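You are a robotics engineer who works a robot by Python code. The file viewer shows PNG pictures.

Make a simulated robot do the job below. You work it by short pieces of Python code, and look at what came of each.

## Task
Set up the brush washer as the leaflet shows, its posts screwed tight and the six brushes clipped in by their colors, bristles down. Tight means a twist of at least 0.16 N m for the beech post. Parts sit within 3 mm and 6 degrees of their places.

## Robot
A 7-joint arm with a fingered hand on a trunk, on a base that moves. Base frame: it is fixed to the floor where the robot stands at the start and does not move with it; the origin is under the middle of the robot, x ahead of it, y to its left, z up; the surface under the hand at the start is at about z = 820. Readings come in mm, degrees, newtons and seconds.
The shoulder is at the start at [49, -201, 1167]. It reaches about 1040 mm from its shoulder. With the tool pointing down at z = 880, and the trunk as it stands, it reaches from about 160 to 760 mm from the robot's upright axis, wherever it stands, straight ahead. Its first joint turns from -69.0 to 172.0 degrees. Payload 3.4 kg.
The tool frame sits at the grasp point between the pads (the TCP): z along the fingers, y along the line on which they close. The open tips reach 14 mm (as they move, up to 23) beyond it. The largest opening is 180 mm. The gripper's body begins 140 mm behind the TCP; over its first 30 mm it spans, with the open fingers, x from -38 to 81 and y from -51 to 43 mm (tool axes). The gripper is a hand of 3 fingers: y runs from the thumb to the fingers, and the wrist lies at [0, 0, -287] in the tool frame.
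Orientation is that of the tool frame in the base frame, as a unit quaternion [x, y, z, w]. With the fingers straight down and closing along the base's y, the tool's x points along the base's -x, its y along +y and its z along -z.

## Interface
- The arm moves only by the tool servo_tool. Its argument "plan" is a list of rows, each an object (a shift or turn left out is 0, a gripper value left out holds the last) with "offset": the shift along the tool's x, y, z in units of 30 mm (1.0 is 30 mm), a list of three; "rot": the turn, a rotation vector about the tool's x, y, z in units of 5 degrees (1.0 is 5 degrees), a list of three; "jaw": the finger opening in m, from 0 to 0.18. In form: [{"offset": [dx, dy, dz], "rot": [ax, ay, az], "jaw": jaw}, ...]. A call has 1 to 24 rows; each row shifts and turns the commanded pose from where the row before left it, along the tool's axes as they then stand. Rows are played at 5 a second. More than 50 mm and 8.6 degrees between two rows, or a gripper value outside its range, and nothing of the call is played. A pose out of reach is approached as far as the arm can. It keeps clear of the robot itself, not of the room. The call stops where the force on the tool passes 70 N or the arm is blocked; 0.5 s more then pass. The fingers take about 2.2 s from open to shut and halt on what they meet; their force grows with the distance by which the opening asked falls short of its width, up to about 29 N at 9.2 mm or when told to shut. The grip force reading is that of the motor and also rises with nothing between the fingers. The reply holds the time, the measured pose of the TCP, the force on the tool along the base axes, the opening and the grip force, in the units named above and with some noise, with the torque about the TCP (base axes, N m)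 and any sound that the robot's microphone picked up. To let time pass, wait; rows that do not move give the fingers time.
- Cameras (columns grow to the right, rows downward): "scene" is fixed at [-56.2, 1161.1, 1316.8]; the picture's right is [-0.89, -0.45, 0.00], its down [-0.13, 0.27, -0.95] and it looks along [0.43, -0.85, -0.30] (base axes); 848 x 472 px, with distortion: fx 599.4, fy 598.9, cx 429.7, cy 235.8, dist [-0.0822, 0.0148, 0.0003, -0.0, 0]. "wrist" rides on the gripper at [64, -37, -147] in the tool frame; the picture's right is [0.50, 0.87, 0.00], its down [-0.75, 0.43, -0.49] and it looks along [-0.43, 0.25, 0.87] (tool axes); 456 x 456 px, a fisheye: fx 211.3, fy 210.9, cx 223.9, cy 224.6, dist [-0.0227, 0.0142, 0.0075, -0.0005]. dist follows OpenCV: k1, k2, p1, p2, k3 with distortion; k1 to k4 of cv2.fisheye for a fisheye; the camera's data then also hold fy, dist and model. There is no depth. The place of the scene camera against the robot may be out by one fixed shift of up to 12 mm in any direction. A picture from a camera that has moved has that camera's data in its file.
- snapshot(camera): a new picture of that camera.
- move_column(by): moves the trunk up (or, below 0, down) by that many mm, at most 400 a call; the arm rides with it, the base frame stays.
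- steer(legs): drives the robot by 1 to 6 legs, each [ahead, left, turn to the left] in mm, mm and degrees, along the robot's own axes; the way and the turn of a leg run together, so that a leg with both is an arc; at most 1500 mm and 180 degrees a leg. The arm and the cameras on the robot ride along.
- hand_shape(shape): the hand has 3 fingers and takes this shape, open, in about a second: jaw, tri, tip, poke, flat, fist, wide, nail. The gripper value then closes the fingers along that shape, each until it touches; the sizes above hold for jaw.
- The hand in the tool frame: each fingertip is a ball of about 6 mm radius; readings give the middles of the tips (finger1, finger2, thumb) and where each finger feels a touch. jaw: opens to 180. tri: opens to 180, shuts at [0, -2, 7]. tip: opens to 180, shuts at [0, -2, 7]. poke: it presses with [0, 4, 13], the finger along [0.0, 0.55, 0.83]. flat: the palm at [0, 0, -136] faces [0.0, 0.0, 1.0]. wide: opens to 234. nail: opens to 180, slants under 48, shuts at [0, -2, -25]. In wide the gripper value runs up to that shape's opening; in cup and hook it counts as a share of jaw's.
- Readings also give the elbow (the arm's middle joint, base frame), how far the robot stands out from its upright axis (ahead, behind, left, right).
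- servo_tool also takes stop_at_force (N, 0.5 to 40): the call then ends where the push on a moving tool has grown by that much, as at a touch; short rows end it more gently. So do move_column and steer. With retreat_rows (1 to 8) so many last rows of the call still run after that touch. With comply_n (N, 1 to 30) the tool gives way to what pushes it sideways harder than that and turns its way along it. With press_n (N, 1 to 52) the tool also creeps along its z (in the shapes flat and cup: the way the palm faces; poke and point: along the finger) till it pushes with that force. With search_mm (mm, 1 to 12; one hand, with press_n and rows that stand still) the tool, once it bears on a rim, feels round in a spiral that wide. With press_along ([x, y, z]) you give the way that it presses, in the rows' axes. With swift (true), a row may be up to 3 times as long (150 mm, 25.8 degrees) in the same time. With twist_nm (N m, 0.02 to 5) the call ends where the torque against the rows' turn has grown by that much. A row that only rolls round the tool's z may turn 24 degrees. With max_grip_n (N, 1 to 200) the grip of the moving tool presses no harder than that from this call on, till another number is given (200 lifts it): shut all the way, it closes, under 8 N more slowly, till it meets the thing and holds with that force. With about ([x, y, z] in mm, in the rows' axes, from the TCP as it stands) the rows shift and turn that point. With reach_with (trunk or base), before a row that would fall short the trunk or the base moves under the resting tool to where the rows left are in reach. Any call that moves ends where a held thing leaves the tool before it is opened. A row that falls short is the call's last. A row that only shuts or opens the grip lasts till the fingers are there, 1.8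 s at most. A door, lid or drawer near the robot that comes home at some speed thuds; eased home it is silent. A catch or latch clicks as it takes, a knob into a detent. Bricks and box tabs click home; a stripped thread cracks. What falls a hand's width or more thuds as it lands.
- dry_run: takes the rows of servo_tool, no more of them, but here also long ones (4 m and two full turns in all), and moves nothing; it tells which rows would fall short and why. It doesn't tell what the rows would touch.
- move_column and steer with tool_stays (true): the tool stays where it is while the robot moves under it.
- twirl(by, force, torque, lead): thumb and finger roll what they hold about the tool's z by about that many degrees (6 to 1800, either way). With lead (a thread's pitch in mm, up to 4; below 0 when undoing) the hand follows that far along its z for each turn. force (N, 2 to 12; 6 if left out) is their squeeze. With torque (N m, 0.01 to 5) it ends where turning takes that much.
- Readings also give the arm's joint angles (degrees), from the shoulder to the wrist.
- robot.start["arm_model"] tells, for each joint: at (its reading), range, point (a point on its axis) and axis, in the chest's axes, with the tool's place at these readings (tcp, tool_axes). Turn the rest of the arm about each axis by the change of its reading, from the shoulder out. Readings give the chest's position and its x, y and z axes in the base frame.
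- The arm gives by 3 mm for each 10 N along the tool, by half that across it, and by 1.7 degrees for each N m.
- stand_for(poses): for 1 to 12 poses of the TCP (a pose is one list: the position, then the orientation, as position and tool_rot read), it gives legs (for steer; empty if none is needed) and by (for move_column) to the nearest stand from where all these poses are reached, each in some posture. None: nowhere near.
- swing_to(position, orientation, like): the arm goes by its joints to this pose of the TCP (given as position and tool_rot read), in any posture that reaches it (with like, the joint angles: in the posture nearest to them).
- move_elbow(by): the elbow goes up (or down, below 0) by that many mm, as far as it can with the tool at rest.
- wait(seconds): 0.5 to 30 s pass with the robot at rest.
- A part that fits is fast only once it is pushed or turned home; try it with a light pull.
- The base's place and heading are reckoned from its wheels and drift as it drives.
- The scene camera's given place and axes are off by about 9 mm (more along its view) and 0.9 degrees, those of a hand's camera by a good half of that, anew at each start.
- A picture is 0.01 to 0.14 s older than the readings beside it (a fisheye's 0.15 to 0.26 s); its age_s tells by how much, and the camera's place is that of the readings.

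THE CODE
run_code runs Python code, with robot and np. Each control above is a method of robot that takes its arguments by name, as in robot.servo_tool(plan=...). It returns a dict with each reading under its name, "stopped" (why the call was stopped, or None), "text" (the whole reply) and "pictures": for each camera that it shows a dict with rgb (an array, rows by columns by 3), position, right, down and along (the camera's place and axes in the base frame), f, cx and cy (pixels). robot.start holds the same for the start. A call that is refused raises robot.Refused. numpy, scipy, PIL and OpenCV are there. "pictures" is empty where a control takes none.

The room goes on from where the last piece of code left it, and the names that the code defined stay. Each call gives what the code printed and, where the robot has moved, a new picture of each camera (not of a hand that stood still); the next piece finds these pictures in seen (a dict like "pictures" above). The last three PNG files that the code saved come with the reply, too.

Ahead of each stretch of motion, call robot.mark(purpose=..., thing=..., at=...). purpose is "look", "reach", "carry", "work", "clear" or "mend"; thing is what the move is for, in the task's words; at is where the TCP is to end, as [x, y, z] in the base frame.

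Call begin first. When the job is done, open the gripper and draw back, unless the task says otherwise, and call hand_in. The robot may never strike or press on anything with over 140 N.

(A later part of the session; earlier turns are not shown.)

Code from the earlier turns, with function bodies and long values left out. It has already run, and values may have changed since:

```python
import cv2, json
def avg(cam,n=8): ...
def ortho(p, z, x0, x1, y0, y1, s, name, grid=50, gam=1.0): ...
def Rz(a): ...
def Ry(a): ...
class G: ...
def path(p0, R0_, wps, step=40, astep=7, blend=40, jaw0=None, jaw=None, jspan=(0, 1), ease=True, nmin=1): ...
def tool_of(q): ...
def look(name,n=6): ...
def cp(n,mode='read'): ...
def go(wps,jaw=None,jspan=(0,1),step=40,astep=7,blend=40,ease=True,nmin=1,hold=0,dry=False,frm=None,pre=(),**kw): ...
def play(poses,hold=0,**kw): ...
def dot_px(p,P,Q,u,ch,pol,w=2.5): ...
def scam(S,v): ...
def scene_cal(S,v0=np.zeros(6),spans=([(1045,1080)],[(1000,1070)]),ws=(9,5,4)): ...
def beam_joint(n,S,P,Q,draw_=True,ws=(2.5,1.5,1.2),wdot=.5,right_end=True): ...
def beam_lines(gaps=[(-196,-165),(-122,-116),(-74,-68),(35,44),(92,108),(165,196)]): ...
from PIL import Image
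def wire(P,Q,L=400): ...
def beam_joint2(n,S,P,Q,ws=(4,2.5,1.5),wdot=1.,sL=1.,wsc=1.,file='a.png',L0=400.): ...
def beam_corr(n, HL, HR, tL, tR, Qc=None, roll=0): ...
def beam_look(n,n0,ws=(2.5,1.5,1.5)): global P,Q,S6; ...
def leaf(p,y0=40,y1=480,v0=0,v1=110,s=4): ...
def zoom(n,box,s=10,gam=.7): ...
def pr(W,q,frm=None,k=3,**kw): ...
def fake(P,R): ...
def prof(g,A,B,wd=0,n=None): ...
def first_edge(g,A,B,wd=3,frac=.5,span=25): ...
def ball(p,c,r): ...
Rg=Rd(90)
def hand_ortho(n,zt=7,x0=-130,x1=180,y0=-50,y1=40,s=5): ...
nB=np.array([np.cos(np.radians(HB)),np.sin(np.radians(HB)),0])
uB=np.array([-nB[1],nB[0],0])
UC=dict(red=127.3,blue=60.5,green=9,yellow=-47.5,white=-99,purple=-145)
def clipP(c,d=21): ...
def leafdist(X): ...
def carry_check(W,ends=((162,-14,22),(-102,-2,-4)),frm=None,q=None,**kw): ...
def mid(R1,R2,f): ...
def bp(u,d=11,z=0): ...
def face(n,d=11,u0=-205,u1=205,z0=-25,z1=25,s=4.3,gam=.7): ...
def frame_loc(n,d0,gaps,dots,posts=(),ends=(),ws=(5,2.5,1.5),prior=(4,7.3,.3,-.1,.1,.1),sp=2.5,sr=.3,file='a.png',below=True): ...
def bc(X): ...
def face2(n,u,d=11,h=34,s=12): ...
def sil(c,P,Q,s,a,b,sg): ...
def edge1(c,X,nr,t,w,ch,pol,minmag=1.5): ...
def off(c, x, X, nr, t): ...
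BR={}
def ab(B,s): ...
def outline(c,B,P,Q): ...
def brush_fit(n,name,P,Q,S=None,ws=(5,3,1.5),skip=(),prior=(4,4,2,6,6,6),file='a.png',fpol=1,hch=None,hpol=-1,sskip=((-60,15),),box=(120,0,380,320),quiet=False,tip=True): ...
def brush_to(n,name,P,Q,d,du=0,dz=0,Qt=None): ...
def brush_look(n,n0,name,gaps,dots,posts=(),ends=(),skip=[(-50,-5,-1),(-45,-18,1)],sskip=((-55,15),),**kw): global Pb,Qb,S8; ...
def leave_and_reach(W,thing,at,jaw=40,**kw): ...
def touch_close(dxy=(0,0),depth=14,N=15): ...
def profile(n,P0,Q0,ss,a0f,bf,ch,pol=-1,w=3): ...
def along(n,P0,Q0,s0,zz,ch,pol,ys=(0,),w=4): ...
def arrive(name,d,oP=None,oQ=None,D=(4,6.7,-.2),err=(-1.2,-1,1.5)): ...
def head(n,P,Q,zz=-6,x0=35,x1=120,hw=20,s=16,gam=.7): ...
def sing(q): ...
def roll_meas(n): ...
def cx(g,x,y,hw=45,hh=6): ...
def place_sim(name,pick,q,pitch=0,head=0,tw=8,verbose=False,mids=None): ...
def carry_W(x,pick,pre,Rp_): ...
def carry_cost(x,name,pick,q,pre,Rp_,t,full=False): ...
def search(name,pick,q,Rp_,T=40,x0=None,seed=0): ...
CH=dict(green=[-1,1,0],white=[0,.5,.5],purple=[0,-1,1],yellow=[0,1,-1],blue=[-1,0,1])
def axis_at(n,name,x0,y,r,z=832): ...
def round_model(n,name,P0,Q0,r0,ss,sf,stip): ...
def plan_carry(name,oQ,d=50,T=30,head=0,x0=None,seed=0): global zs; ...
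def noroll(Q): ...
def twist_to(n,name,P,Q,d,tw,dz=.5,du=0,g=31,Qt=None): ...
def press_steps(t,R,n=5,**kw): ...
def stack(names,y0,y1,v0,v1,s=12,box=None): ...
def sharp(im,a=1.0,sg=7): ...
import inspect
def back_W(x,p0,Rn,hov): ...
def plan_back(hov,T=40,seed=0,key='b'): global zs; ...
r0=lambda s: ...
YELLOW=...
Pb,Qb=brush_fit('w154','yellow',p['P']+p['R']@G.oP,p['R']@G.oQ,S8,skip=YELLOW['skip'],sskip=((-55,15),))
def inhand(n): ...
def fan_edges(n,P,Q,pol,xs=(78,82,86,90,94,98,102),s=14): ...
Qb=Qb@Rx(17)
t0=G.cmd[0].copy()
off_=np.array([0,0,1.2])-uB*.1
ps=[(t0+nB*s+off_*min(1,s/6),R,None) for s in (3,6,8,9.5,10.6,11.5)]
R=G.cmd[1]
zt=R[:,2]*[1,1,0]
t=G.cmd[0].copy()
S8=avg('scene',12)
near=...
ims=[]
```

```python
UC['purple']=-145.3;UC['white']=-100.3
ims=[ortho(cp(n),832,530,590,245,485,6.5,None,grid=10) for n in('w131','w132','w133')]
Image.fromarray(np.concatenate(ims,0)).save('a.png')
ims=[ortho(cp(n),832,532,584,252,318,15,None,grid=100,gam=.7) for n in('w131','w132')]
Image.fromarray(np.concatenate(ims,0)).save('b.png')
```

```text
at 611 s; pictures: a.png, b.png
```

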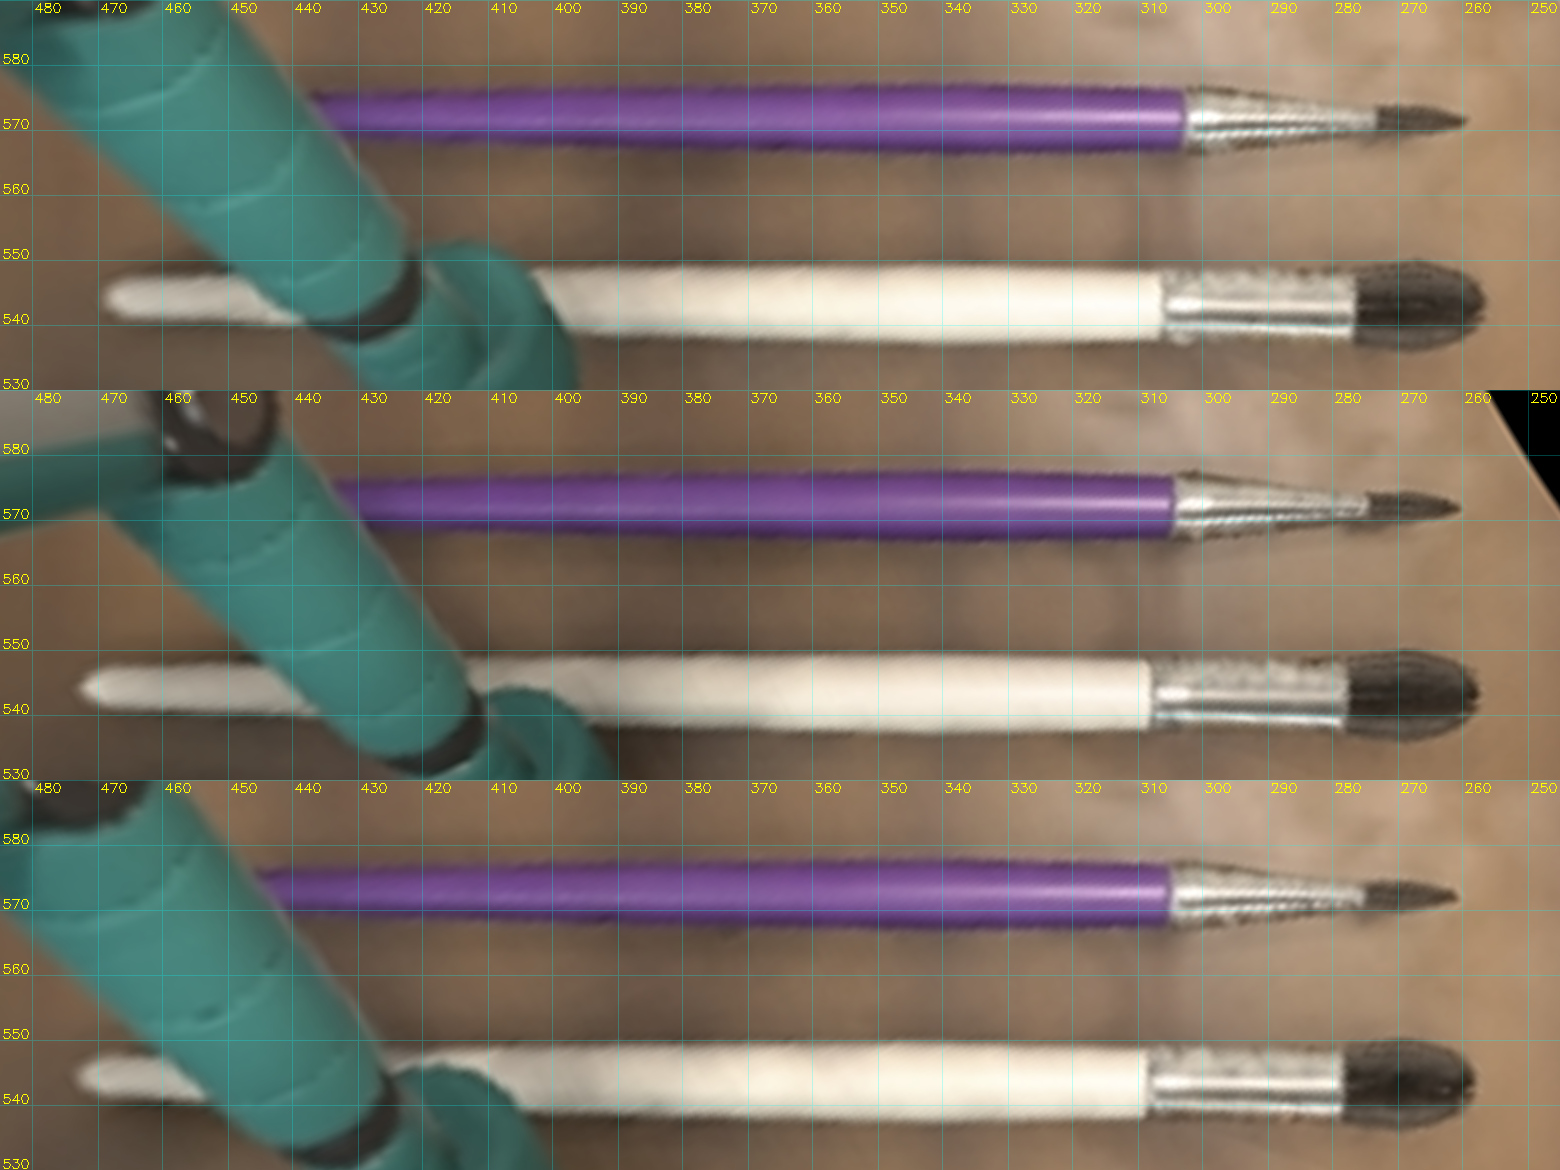

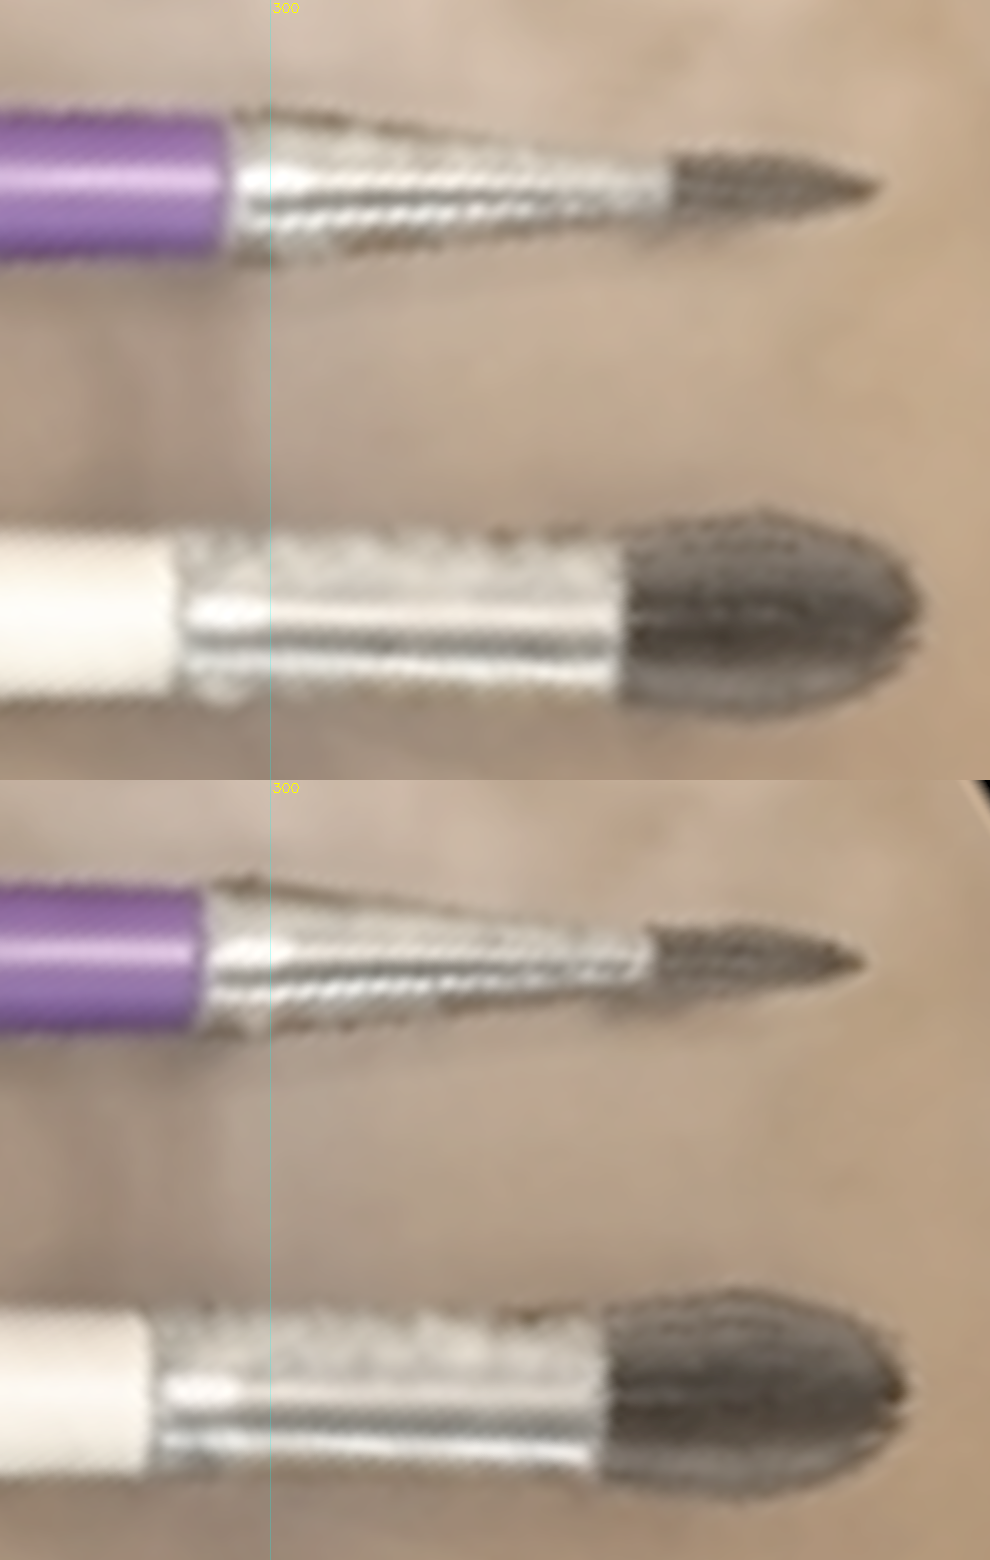

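```python
hov=np.array([539,396,862.])
W=plan_back(hov,T=50,key='white')
```

```text
cost 31.6 vs 41.5
   [ 703. -282. 1131.] [  73.   80.  -99.   80. -124.  -33.  123.]
   [ 683. -268. 1127.] [  72.   84.  -98.   89. -117.  -25.  115.]
   [ 679. -230. 1115.] [  74.   84.  -98.   94. -118.  -18.  112.]
   [ 676. -190. 1104.] [  75.   83.  -98.   98. -120.  -10.  110.]
   [ 673. -151. 1092.] [  77.   82.  -97.  101. -121.   -2.  108.]
   [ 670. -111. 1081.] [  79.   79.  -97.  104. -121.    6.  106.]
   [ 667.  -71. 1069.] [  80.   75.  -97.  106. -121.   14.  105.]
   [ 664.  -32. 1057.] [  82.   71.  -97.  107. -121.   22.  105.]
   [ 661.    8. 1046.] [  83.   65.  -97.  107. -120.   29.  104.]
   [ 658.   48. 1034.] [  85.   59.  -97.  106. -119.   36.  103.]
   [ 655.   88. 1022.] [  86.   52.  -98.  103. -117.   42.  102.]
   [ 650.  126. 1010.] [  87.   45.  -99.  100. -114.   47.  100.]
   [635. 162. 995.] [  87.   40. -100.   98. -111.   50.   97.]
   [619. 197. 980.] [  87.   34. -100.   95. -107.   52.   94.]
   [603. 232. 965.] [  86.   28. -101.   91. -104.   55.   90.]
   [586. 267. 949.] [  85.   22. -102.   87. -101.   57.   86.]
   [570. 302. 934.] [  84.   16. -102.   81.  -98.   60.   81.]
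   [554. 337. 919.] [  83.    9. -102.   74.  -95.   63.   76.]
   [543. 368. 897.] [  81.    1. -103.   65.  -92.   67.   70.]
   [540. 387. 873.] [  79.   -7. -104.   54.  -91.   70.   64.]
   [539. 396. 862.] [  77.  -10. -105.   48.  -91.   72.   61.]
   [539. 396. 862.] [  77.  -10. -105.   48.  -91.   72.   61.]
21 err 0.24 margin [83. 13. 42. 37. 36. 43. 47.] max step [ 2.  8.  1. 10.  7.  8.  8.]
True
at 611 s; pictures: scene, wrist
```

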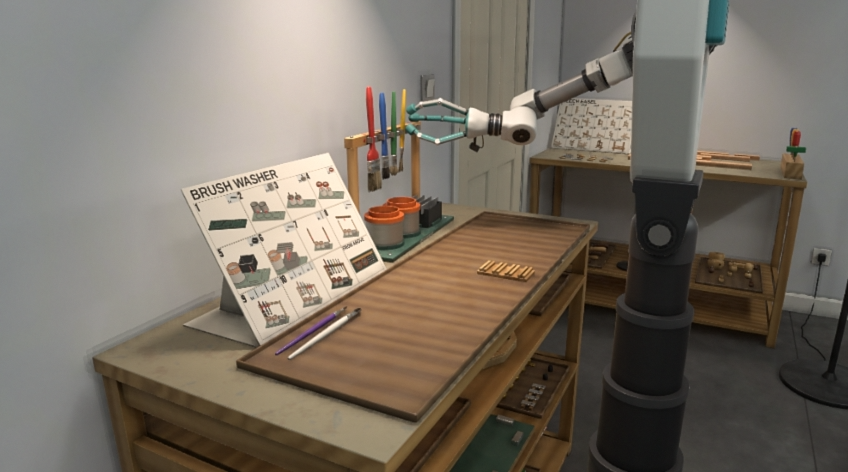

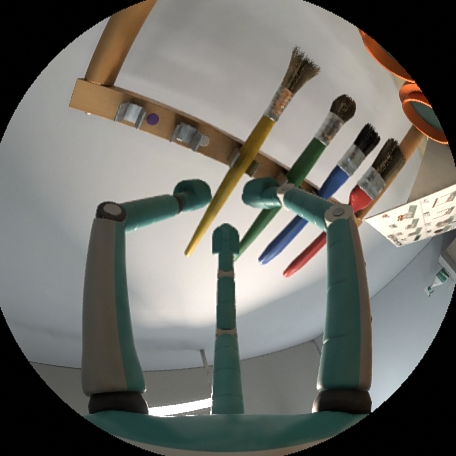

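```python
src=inspect.getsource(plan_back).replace("c=(dq**2).sum()/400+len(ps)*1.2+e*3+","c=np.clip(qs[:,5]+22,0,None).sum()*.3+(dq**2).sum()/400+len(ps)*1.2+e*3+").replace("max(0,45-min(leafdist","max(0,55-min(leafdist")
exec(src)
XB={}
W=plan_back(hov,T=70,key='white')
```

```text
cost 41.8 vs 328.8
   [ 700. -281. 1131.] [  68.   79.  -99.   78. -118.  -40.  118.]
   [ 679. -263. 1121.] [  63.   80.  -98.   84. -107.  -42.  102.]
   [ 673. -226. 1104.] [ 61.  80. -97.  90. -99. -40.  86.]
   [ 667. -188. 1086.] [ 59.  78. -97.  94. -91. -39.  68.]
   [ 661. -151. 1068.] [ 56.  76. -98.  99. -80. -40.  49.]
   [ 655. -113. 1050.] [ 54.  73. -99. 103. -70. -43.  30.]
   [ 649.  -76. 1033.] [  53.   69. -100.  107.  -61.  -48.   13.]
   [ 643.  -38. 1015.] [  52.   63. -102.  109.  -54.  -54.   -3.]
   [ 636.   -0. 1000.] [  53.   59. -104.  112.  -46.  -58.  -16.]
   [627.  39. 989.] [  55.   56. -105.  116.  -35.  -59.  -27.]
   [618.  79. 977.] [  58.   51. -107.  120.  -23.  -63.  -38.]
   [609. 118. 966.] [  61.   46. -108.  122.  -11.  -67.  -46.]
   [600. 157. 955.] [  65.   40. -108.  122.    0.  -71.  -52.]
   [591. 197. 943.] [  68.   33. -107.  120.   12.  -75.  -57.]
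   [582. 236. 932.] [  70.   26. -107.  117.   24.  -78.  -61.]
   [574. 275. 921.] [  72.   18. -105.  111.   35.  -79.  -66.]
   [565. 313. 909.] [  73.   11. -104.  104.   45.  -80.  -71.]
   [556. 343. 895.] [  73.    5. -102.   96.   55.  -79.  -78.]
   [548. 368. 879.] [  73.   -0. -100.   86.   64.  -78.  -87.]
   [542. 387. 867.] [ 72.  -5. -99.  77.  71. -79. -94.]
   [539. 396. 862.] [ 72.  -7. -98.  73.  74. -79. -97.]
   [539. 396. 862.] [ 72.  -7. -98.  73.  74. -79. -97.]
21 err 0.25 margin [96. 16. 39. 22. 36. 35. 47.] max step [ 5.  8.  2. 10. 12.  6. 19.]
True
at 611 s; pictures: scene, wrist
```

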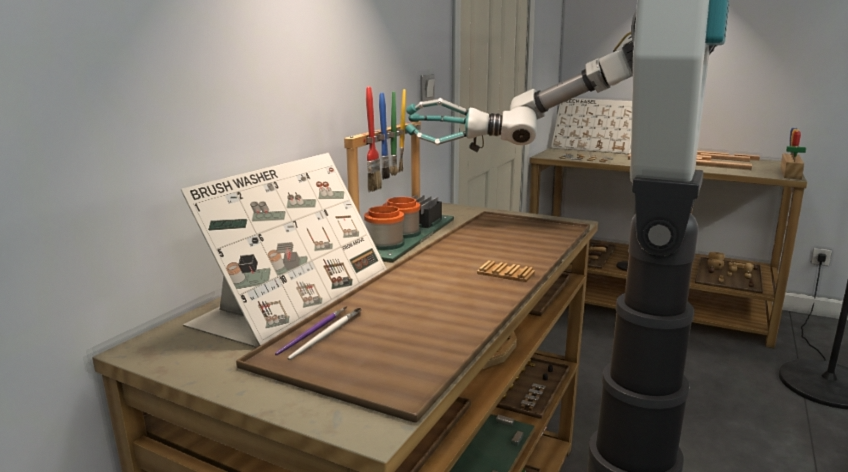

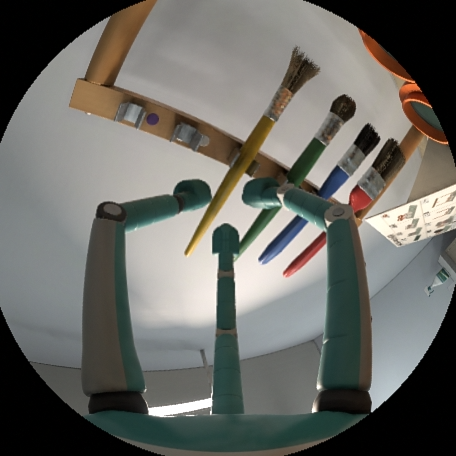

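```python
def hand_check(W):
    for a in path(*G.cmd,W,step=42,astep=8,blend=30)[::2]:
        print(a[0].round(),'z',a[1][:,2].round(2),'x',a[1][:,0].round(2),'wrist',(a[0]+a[1]@[0,0,-287]).round(),'cam',(a[0]+a[1]@[64,-37,-147]).round())
hand_check(W)
```

```text
[ 700. -281. 1131.] z [0.95 0.3  0.1 ] x [ 0.09  0.05 -0.99] wrist [ 429. -369. 1101.] cam [ 578. -358. 1051.]
[ 673. -226. 1104.] z [0.97 0.24 0.07] x [ 0.1  -0.11 -0.99] wrist [ 396. -296. 1085.] cam [ 546. -304. 1035.]
[ 661. -151. 1068.] z [ 0.98  0.22 -0.02] x [ 0.05 -0.35 -0.94] wrist [ 381. -213. 1075.] cam [ 529. -238. 1025.]
[ 649.  -76. 1033.] z [ 0.98  0.16 -0.11] x [ 0.01 -0.56 -0.83] wrist [ 368. -123. 1063.] cam [ 513. -166. 1015.]
[ 636.   -0. 1000.] z [ 0.97  0.13 -0.21] x [-0.05 -0.73 -0.68] wrist [ 358.  -36. 1061.] cam [ 499.  -90. 1013.]
[618.  79. 977.] z [ 0.89  0.16 -0.43] x [-0.12 -0.82 -0.56] wrist [ 363.   33. 1101.] cam [ 496.  -17. 1032.]
[600. 157. 955.] z [ 0.76  0.15 -0.63] x [-0.16 -0.9  -0.4 ] wrist [ 382.  114. 1137.] cam [ 502.   62. 1046.]
[582. 236. 932.] z [ 0.59  0.11 -0.8 ] x [-0.15 -0.96 -0.24] wrist [ 412.  205. 1161.] cam [ 515.  149. 1055.]
[565. 313. 909.] z [ 0.4   0.03 -0.92] x [-0.1  -0.99 -0.08] wrist [ 451.  304. 1172.] cam [ 533.  240. 1053.]
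[548. 368. 879.] z [ 0.15  0.01 -0.99] x [-0.04 -1.   -0.02] wrist [ 506.  365. 1163.] cam [ 561.  301. 1029.]
[539. 396. 862.] z [ 0.  0. -1.] x [-0. -1. -0.] wrist [ 539.  396. 1149.] cam [ 576.  332. 1009.]
at 611 s; pictures: none, as the robot has not moved
```

```python
r=leave_and_reach(W,'white brush',hov,jaw=21)
look('w160',10)
G.D['w160']=np.zeros(6)
ortho(cp('w160'),831.5,520,590,245,485,6.5,'a.png',grid=10)
```

```text
t 616.4 p [541.8 397.1 861.6] z [ 0.006 -0.003 -1.   ] y [-1.     0.014 -0.006] F [-1.1, 0.2, 0.1] T [0.04, 0.01, -0.04] open 20.8 gf 0.0 stop None
   q [72.3, -6.9, -97.7, 74.0, 73.6, -80.3, -95.8] tips [[14.1, 8.9, 6.7], [-14.8, 8.9, 7.1], [0.1, -16.8, 7.3]] {'mean force': [0.19, -0.07, -0.28]}
   err [ 2.8  1.1 -0.4] [-0.16 -0.32 -0.81]
w160 [543.2 397.1 860.9]
at 616 s; pictures: scene, wrist, a.png
```

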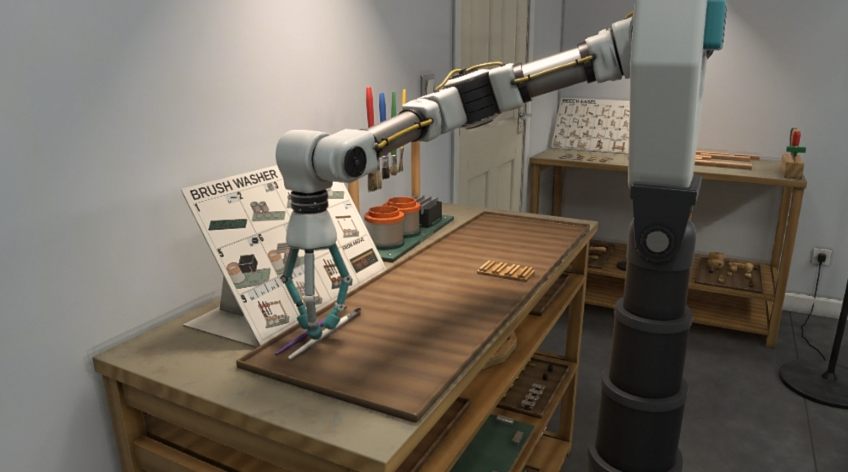

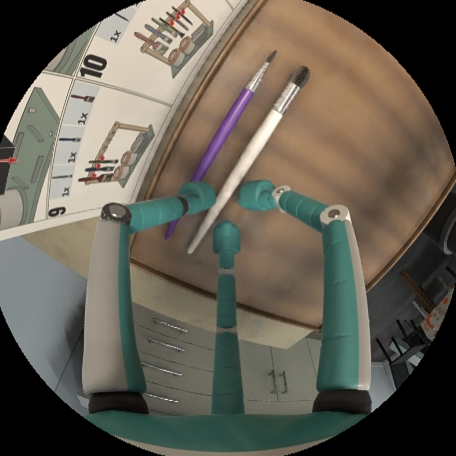

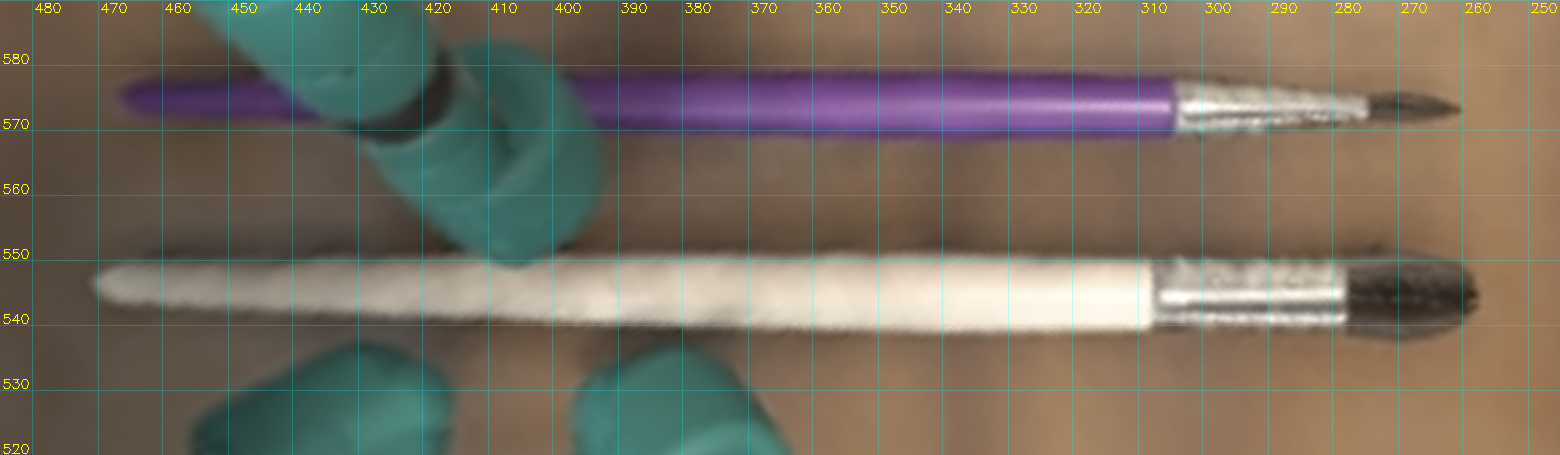

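```python
P0w=np.array([545.3,364.7,831.5]);Q0w=Rz(-.6)@Rg@Ry(1.3)
r0=lambda s:np.interp(s,[-107,-100,-60,-30,0,22,56,57,87],[1.5,3,4.4,5.1,5.5,5.9,5.4,5.4,5.8])
CH['white']=[0,.5,.5]
rows=round_model('w160','white',P0w,Q0w,r0,np.arange(-100,56,7.),57,-106)
P0p=np.array([574,363.8,830.8]);Q0p=Rz(-.55)@Rg@Ry(1.1)
r0p=lambda s:np.interp(s,[-104,-97,-60,-30,0,24,59,60,90],[1.5,2.7,3.8,4.4,4.8,5.1,4.5,4.5,1.8])
rowsp=round_model('w160','purple',P0p,Q0p,r0p,np.r_[-97,-90,np.arange(-28,58,7.)],59.5,-103)
robot.mark(purpose='reach',thing='white brush',at=[540.3,397,840])
t=G.cmd[0]+[-1.5,.3,0]
ps=[(t-[0,0,dz],Rg,None) for dz in(3,7,11,14,16,18,20,22,24,26)]
r=play(ps,stop_at_force=2.5)
look('w161',8);G.D['w161']=np.zeros(6)
Image.fromarray(hand_ortho('w161',zt=9.5,x0=-85,x1=150,y0=-45,y1=25,s=6.5)).save('a.png')
```

```text
[-100.  -93.  -86.  -79.  -72.  -65.  -58.  -51.  -44.  -37.  -30.  -23.  -16.   -9.   -2.    5.   12.   19.   26.   33.   40.   47.   54.]
[3.05 3.1  3.49 3.19 4.08 3.93 4.3  4.66 3.77 4.59 4.85 4.99 5.14 5.48 5.27 5.44 5.52 5.75 5.69 5.54 5.19 5.18 5.08]
[ 0.15  0.45  0.2   0.75  0.1   0.3   0.25 -0.05  0.7   0.35  0.25  0.2   0.25  0.1   0.2   0.05  0.1  -0.1  -0.05 -0.2   0.05 -0.05 -0.15]
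ferrule [56. 56. 56.] [85.  85.  85.1] tip [-107.5]
[-97. -90. -28. -21. -14.  -7.   0.   7.  14.  21.  28.  35.  42.  49.  56.]
[2.55 2.86 4.38 4.52 4.61 4.66 4.7  4.74 4.93 5.06 5.13 4.96 4.89 4.72 4.6 ]
[ 0.25  0.15 -0.05  0.2  -0.   -0.05 -0.   -0.05  0.15 -0.1  -0.2  -0.15 -0.1  -0.15 -0.15]
ferrule [58.9 58.7 58.7] [87.8 87.8 87.8] tip [-104.1]
t 618.9 p [541.8 394.7 839.7] z [ 0.006 -0.003 -1.   ] y [-1.     0.014 -0.006] F [-0.2, 0.9, 1.4] T [0.03, 0.04, 0.04] open 20.8 gf 0.0 stop stopped in row 10: the force on the tool changed by as much as was asked; the commanded pose now lies on the row's line, as far along as the tool got
   q [70.5, -7.2, -98.7, 72.4, 72.2, -78.8, -96.5] tips [[14.1, 8.9, 6.7], [-15.1, 7.5, 7.8], [-0.3, -17.0, 6.8]] {'touch': [None, [-14.3, 8.7, 15.4], None]}
   err [ 4.3 -1.6  0. ] [-0.16 -0.32 -0.81]
w161 [541.5 394.7 840. ]
at 619 s; pictures: scene, wrist, a.png
```

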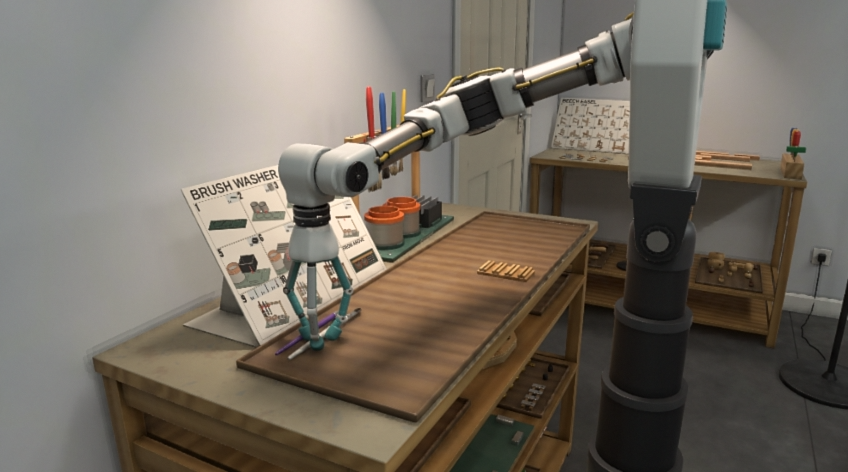

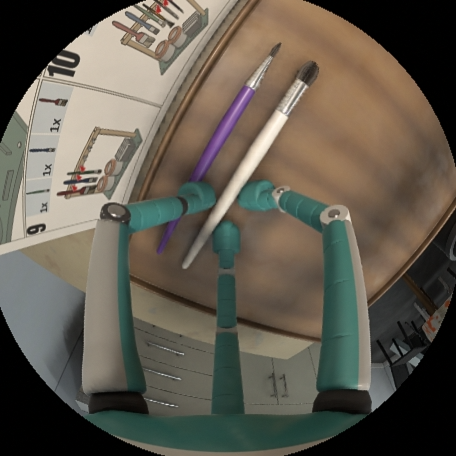

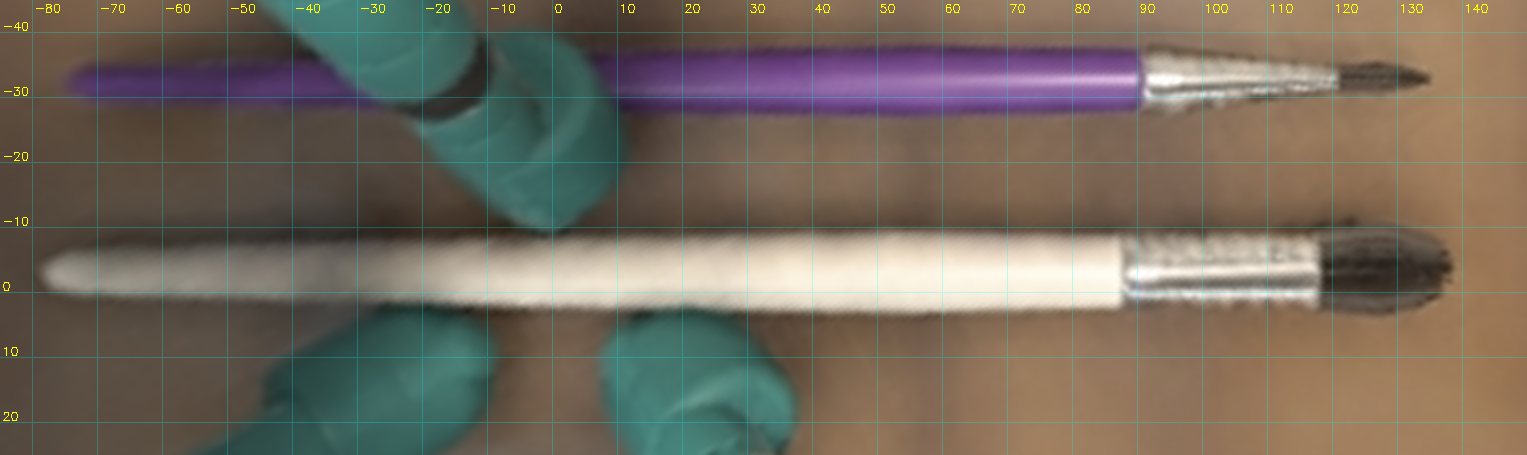

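```python
t=G.cmd[0]+[-.3,2.6,-.3]
robot.mark(purpose='reach',thing='white brush',at=[541.5,397,839.5])
r=play([(t,Rg,None),(t+[0,0,-.4],Rg,0.)],hold=5,max_grip_n=10)
look('w162',8);G.D['w162']=np.zeros(6)
Image.fromarray(hand_ortho('w162',zt=9,x0=-85,x1=150,y0=-45,y1=25,s=6.5)).save('a.png')
```

```text
t 621.1 p [541.9 398.2 840. ] z [ 0.006 -0.003 -1.   ] y [-1.     0.011 -0.006] F [0.0, -0.8, 2.5] T [-0.02, -0.01, -0.01] open 10.7 gf 5.6 stop None
   q [70.4, -7.7, -98.7, 71.7, 72.3, -78.7, -96.7] tips [[3.9, 3.5, 7.6], [-6.1, 4.2, 4.4], [-0.4, -13.9, 6.2]] {'mean force': [-0.36, -0.8, 2.13], 'touch': [[2.2, 2.1, 7.3], None, [0.4, -10.4, 8.3]]}
   err [ 4.7 -0.7  1. ] [-0.16 -0.32 -0.65]
w162 [541.9 395.8 839.9]
at 621 s; pictures: scene, wrist, a.png
```

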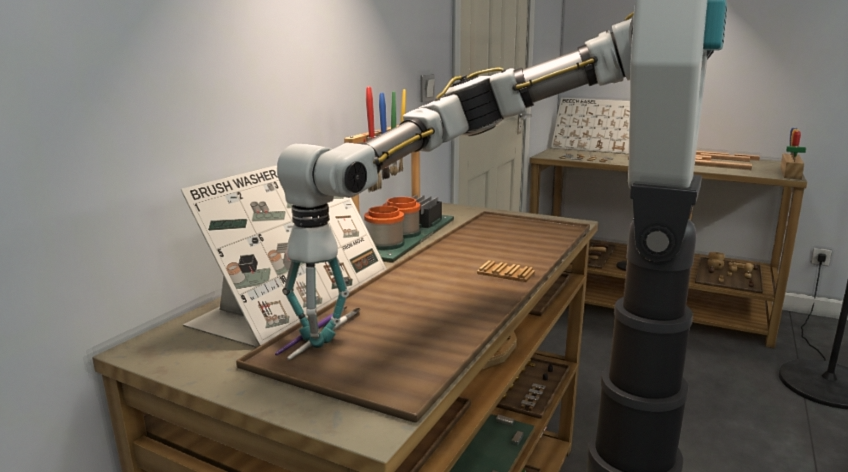

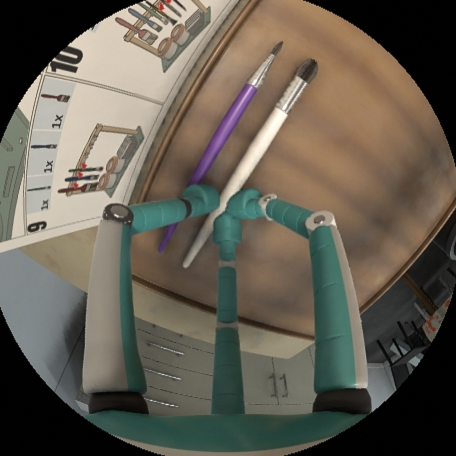

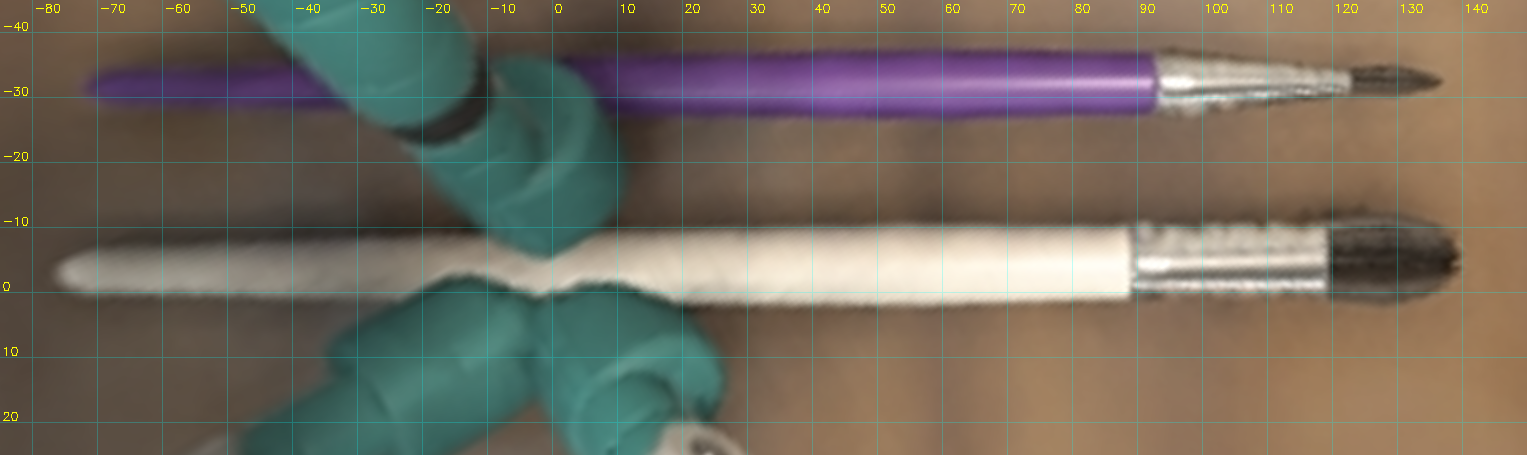

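```python
robot.mark(purpose='carry',thing='white brush',at=[722,-324,1130])
r=go([(G.cmd[0]+[0,0,28],Rg)],step=9,hold=4)
BR['white']=dict(L=215,s=[-107.8,-105,-100,-93,-79,-65,-51,-37,-23,-9,5,19,26,40,54,56,85],a=[1.2,2.4,3.0,3.2,3.6,4.0,4.4,4.7,5.0,5.3,5.5,5.75,5.7,5.3,5.1,5.1,5.6],b=[1.2,2.4,3.0,3.2,3.6,4.0,4.4,4.7,5.0,5.3,5.5,5.75,5.7,5.3,5.1,5.1,2.2],fer=(56,85),ch=CH['white'],use=[-98,-92,-86,-80,-74,-68,-62,-16,-10,-4,2,8,16,22,28,34,40,46,52],usef=[],rbot=BR['green']['rbot'])
look('w163',12);G.D['w163']=np.zeros(6);S8=avg('scene',12);p=cp('w163')
Pb,Qb=brush_fit('w163','white',p['P']+p['R']@[31.6,-4.3,9],p['R']@Ry(1.2),S8,skip=[(-50,-5,-1),(-55,-12,1)],sskip=((-75,25),))
Image.fromarray(hand_ortho('w163',zt=9,x0=-85,x1=150,y0=-45,y1=25,s=6.5)).save('b.png')
```

```text
t 622.4 p [540.6 398.6 853.9] z [ 0.006 -0.003 -1.   ] y [-1.     0.011 -0.006] F [0.5, 0.3, 0.1] T [0.0, 0.04, -0.04] open 0.0 gf 0.5 stop stopped in row 5: the held thing left the tool; the commanded pose is now the measured one
   q [71.3, -7.2, -97.7, 73.4, 72.7, -80.2, -96.0] tips [[4.1, 2.7, 8.1], [-6.0, 3.5, 8.0], [-0.4, -8.5, 8.3]] {}
   err [0. 0. 0.] [0. 0. 0.]
w163 [540.2 398.8 854.4]
w163 white in hand [29.3 -7.  10.2] [0.4 5.2 0.7] | du,d,dz [ 702.9  178.7 -254.8] roll,pitch,tilt [-62.2  75.4 -69.3] bias [-0.54 -0.   -0.88 -0.93  0.  ] n 53 med 0.08
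at 622 s; pictures: scene, wrist, a.png, b.png
```

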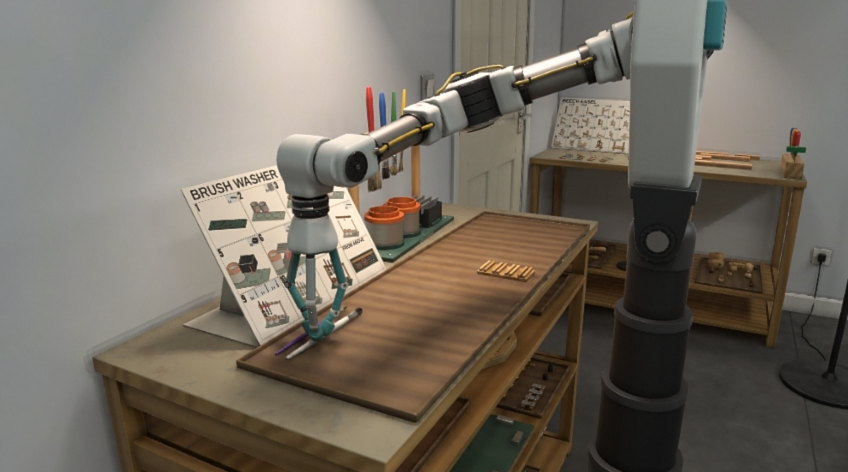

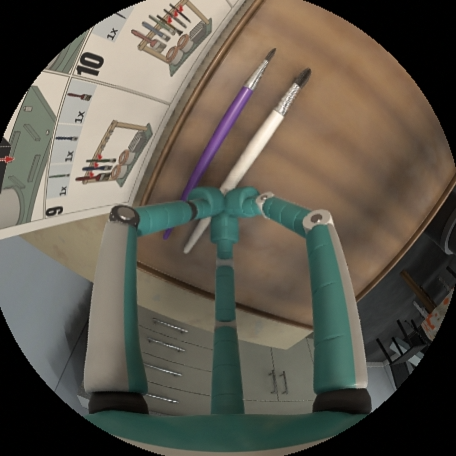

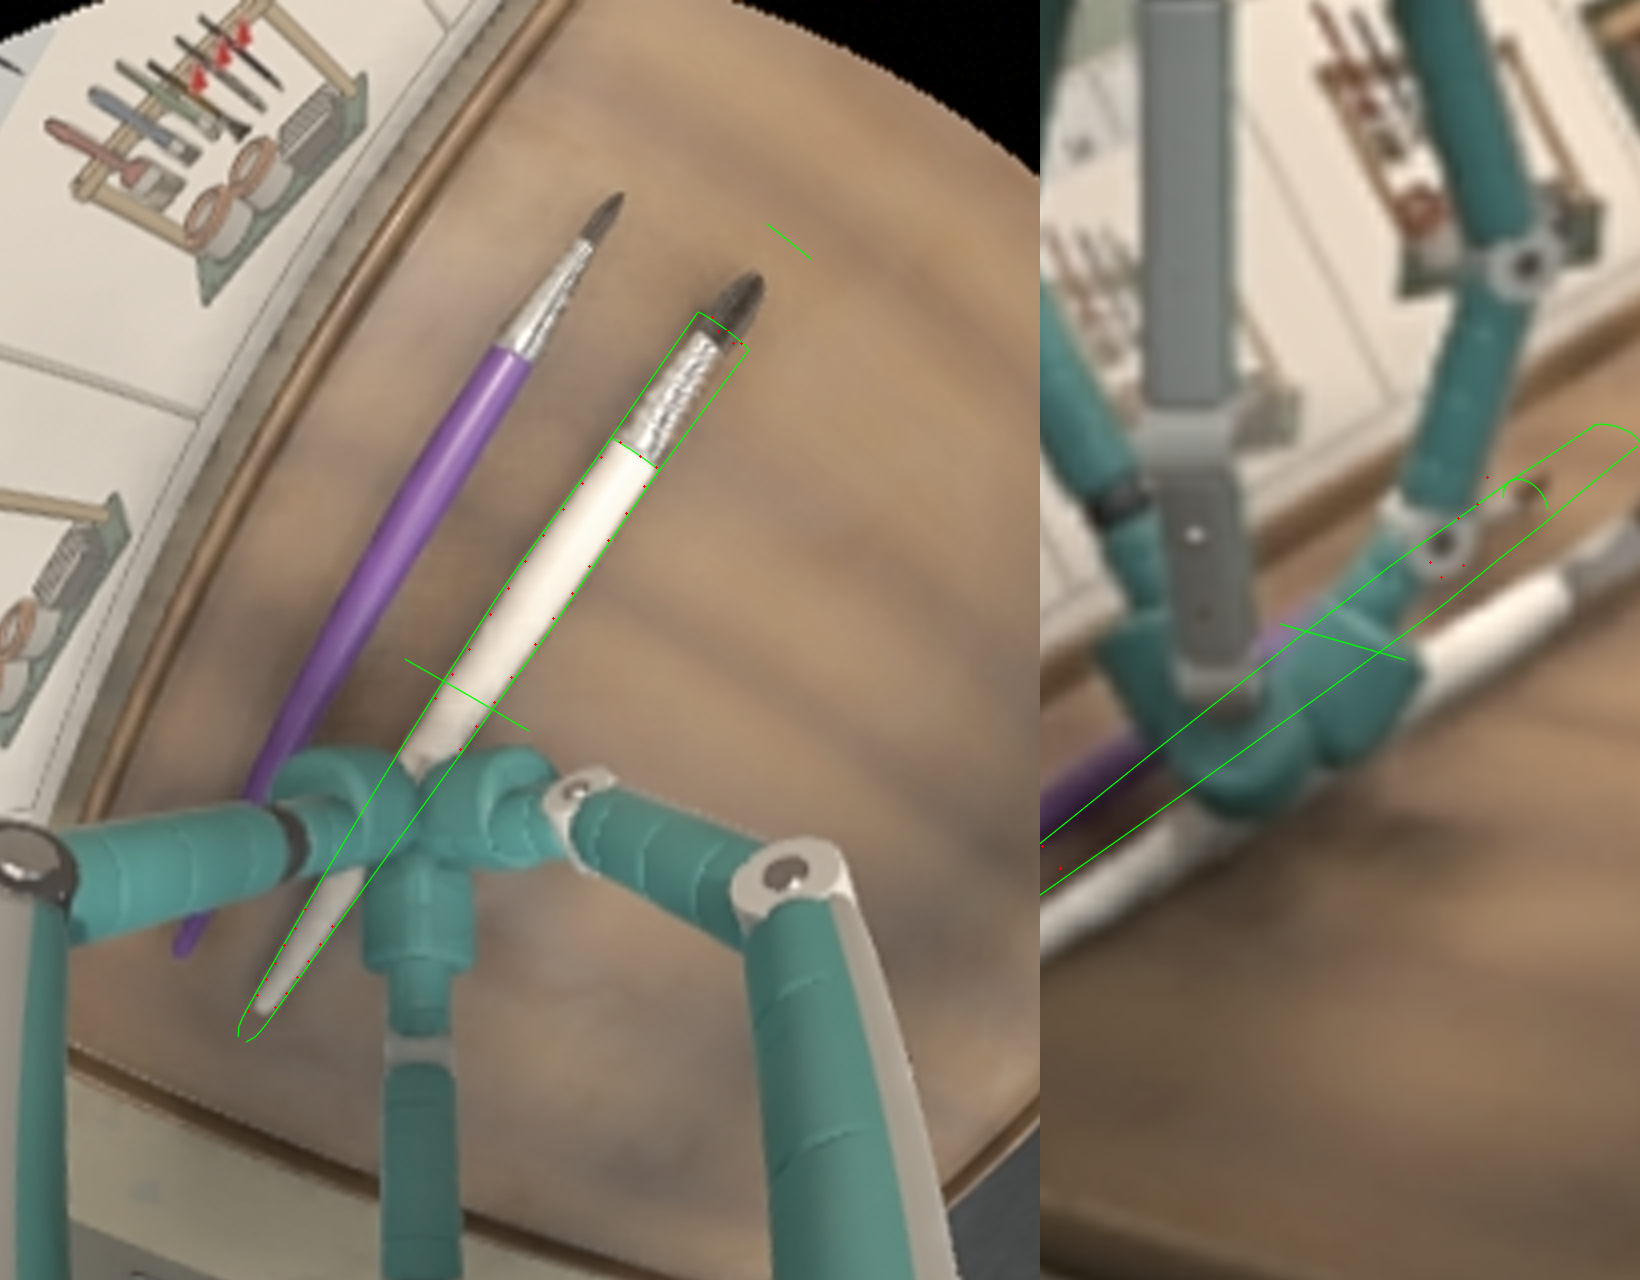

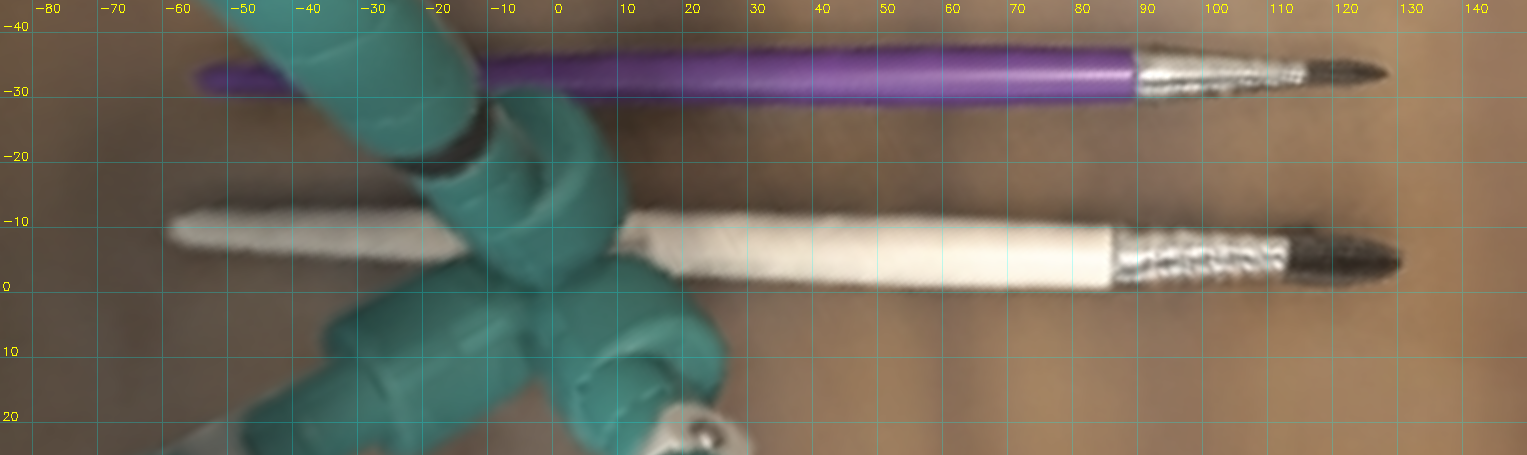

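```python
print([(n,np.round(q['tips'][:,2])) for n,q in G.pics.items() if 'tips' in q and q['tips'][:,2].min()<0])
look('w164',12);G.D['w164']=np.zeros(6)
ims=[ortho(cp(n),833,534,556,252,318,22,None,grid=100,gam=.7) for n in('w160','w164')]
Image.fromarray(np.concatenate(ims,0)).save('a.png')
ortho(cp('w164'),831.5,520,590,245,485,6.5,'b.png',grid=10)
S8=avg('scene',16);im=S8['rgb'][285:375,265:385];Image.fromarray(cv2.resize(im,None,fx=11,fy=11,interpolation=cv2.INTER_LANCZOS4)).save('c.png')
```

```text
[]
w164 [540.2 398.8 854.4]
at 622 s; pictures: a.png, b.png, c.png
```

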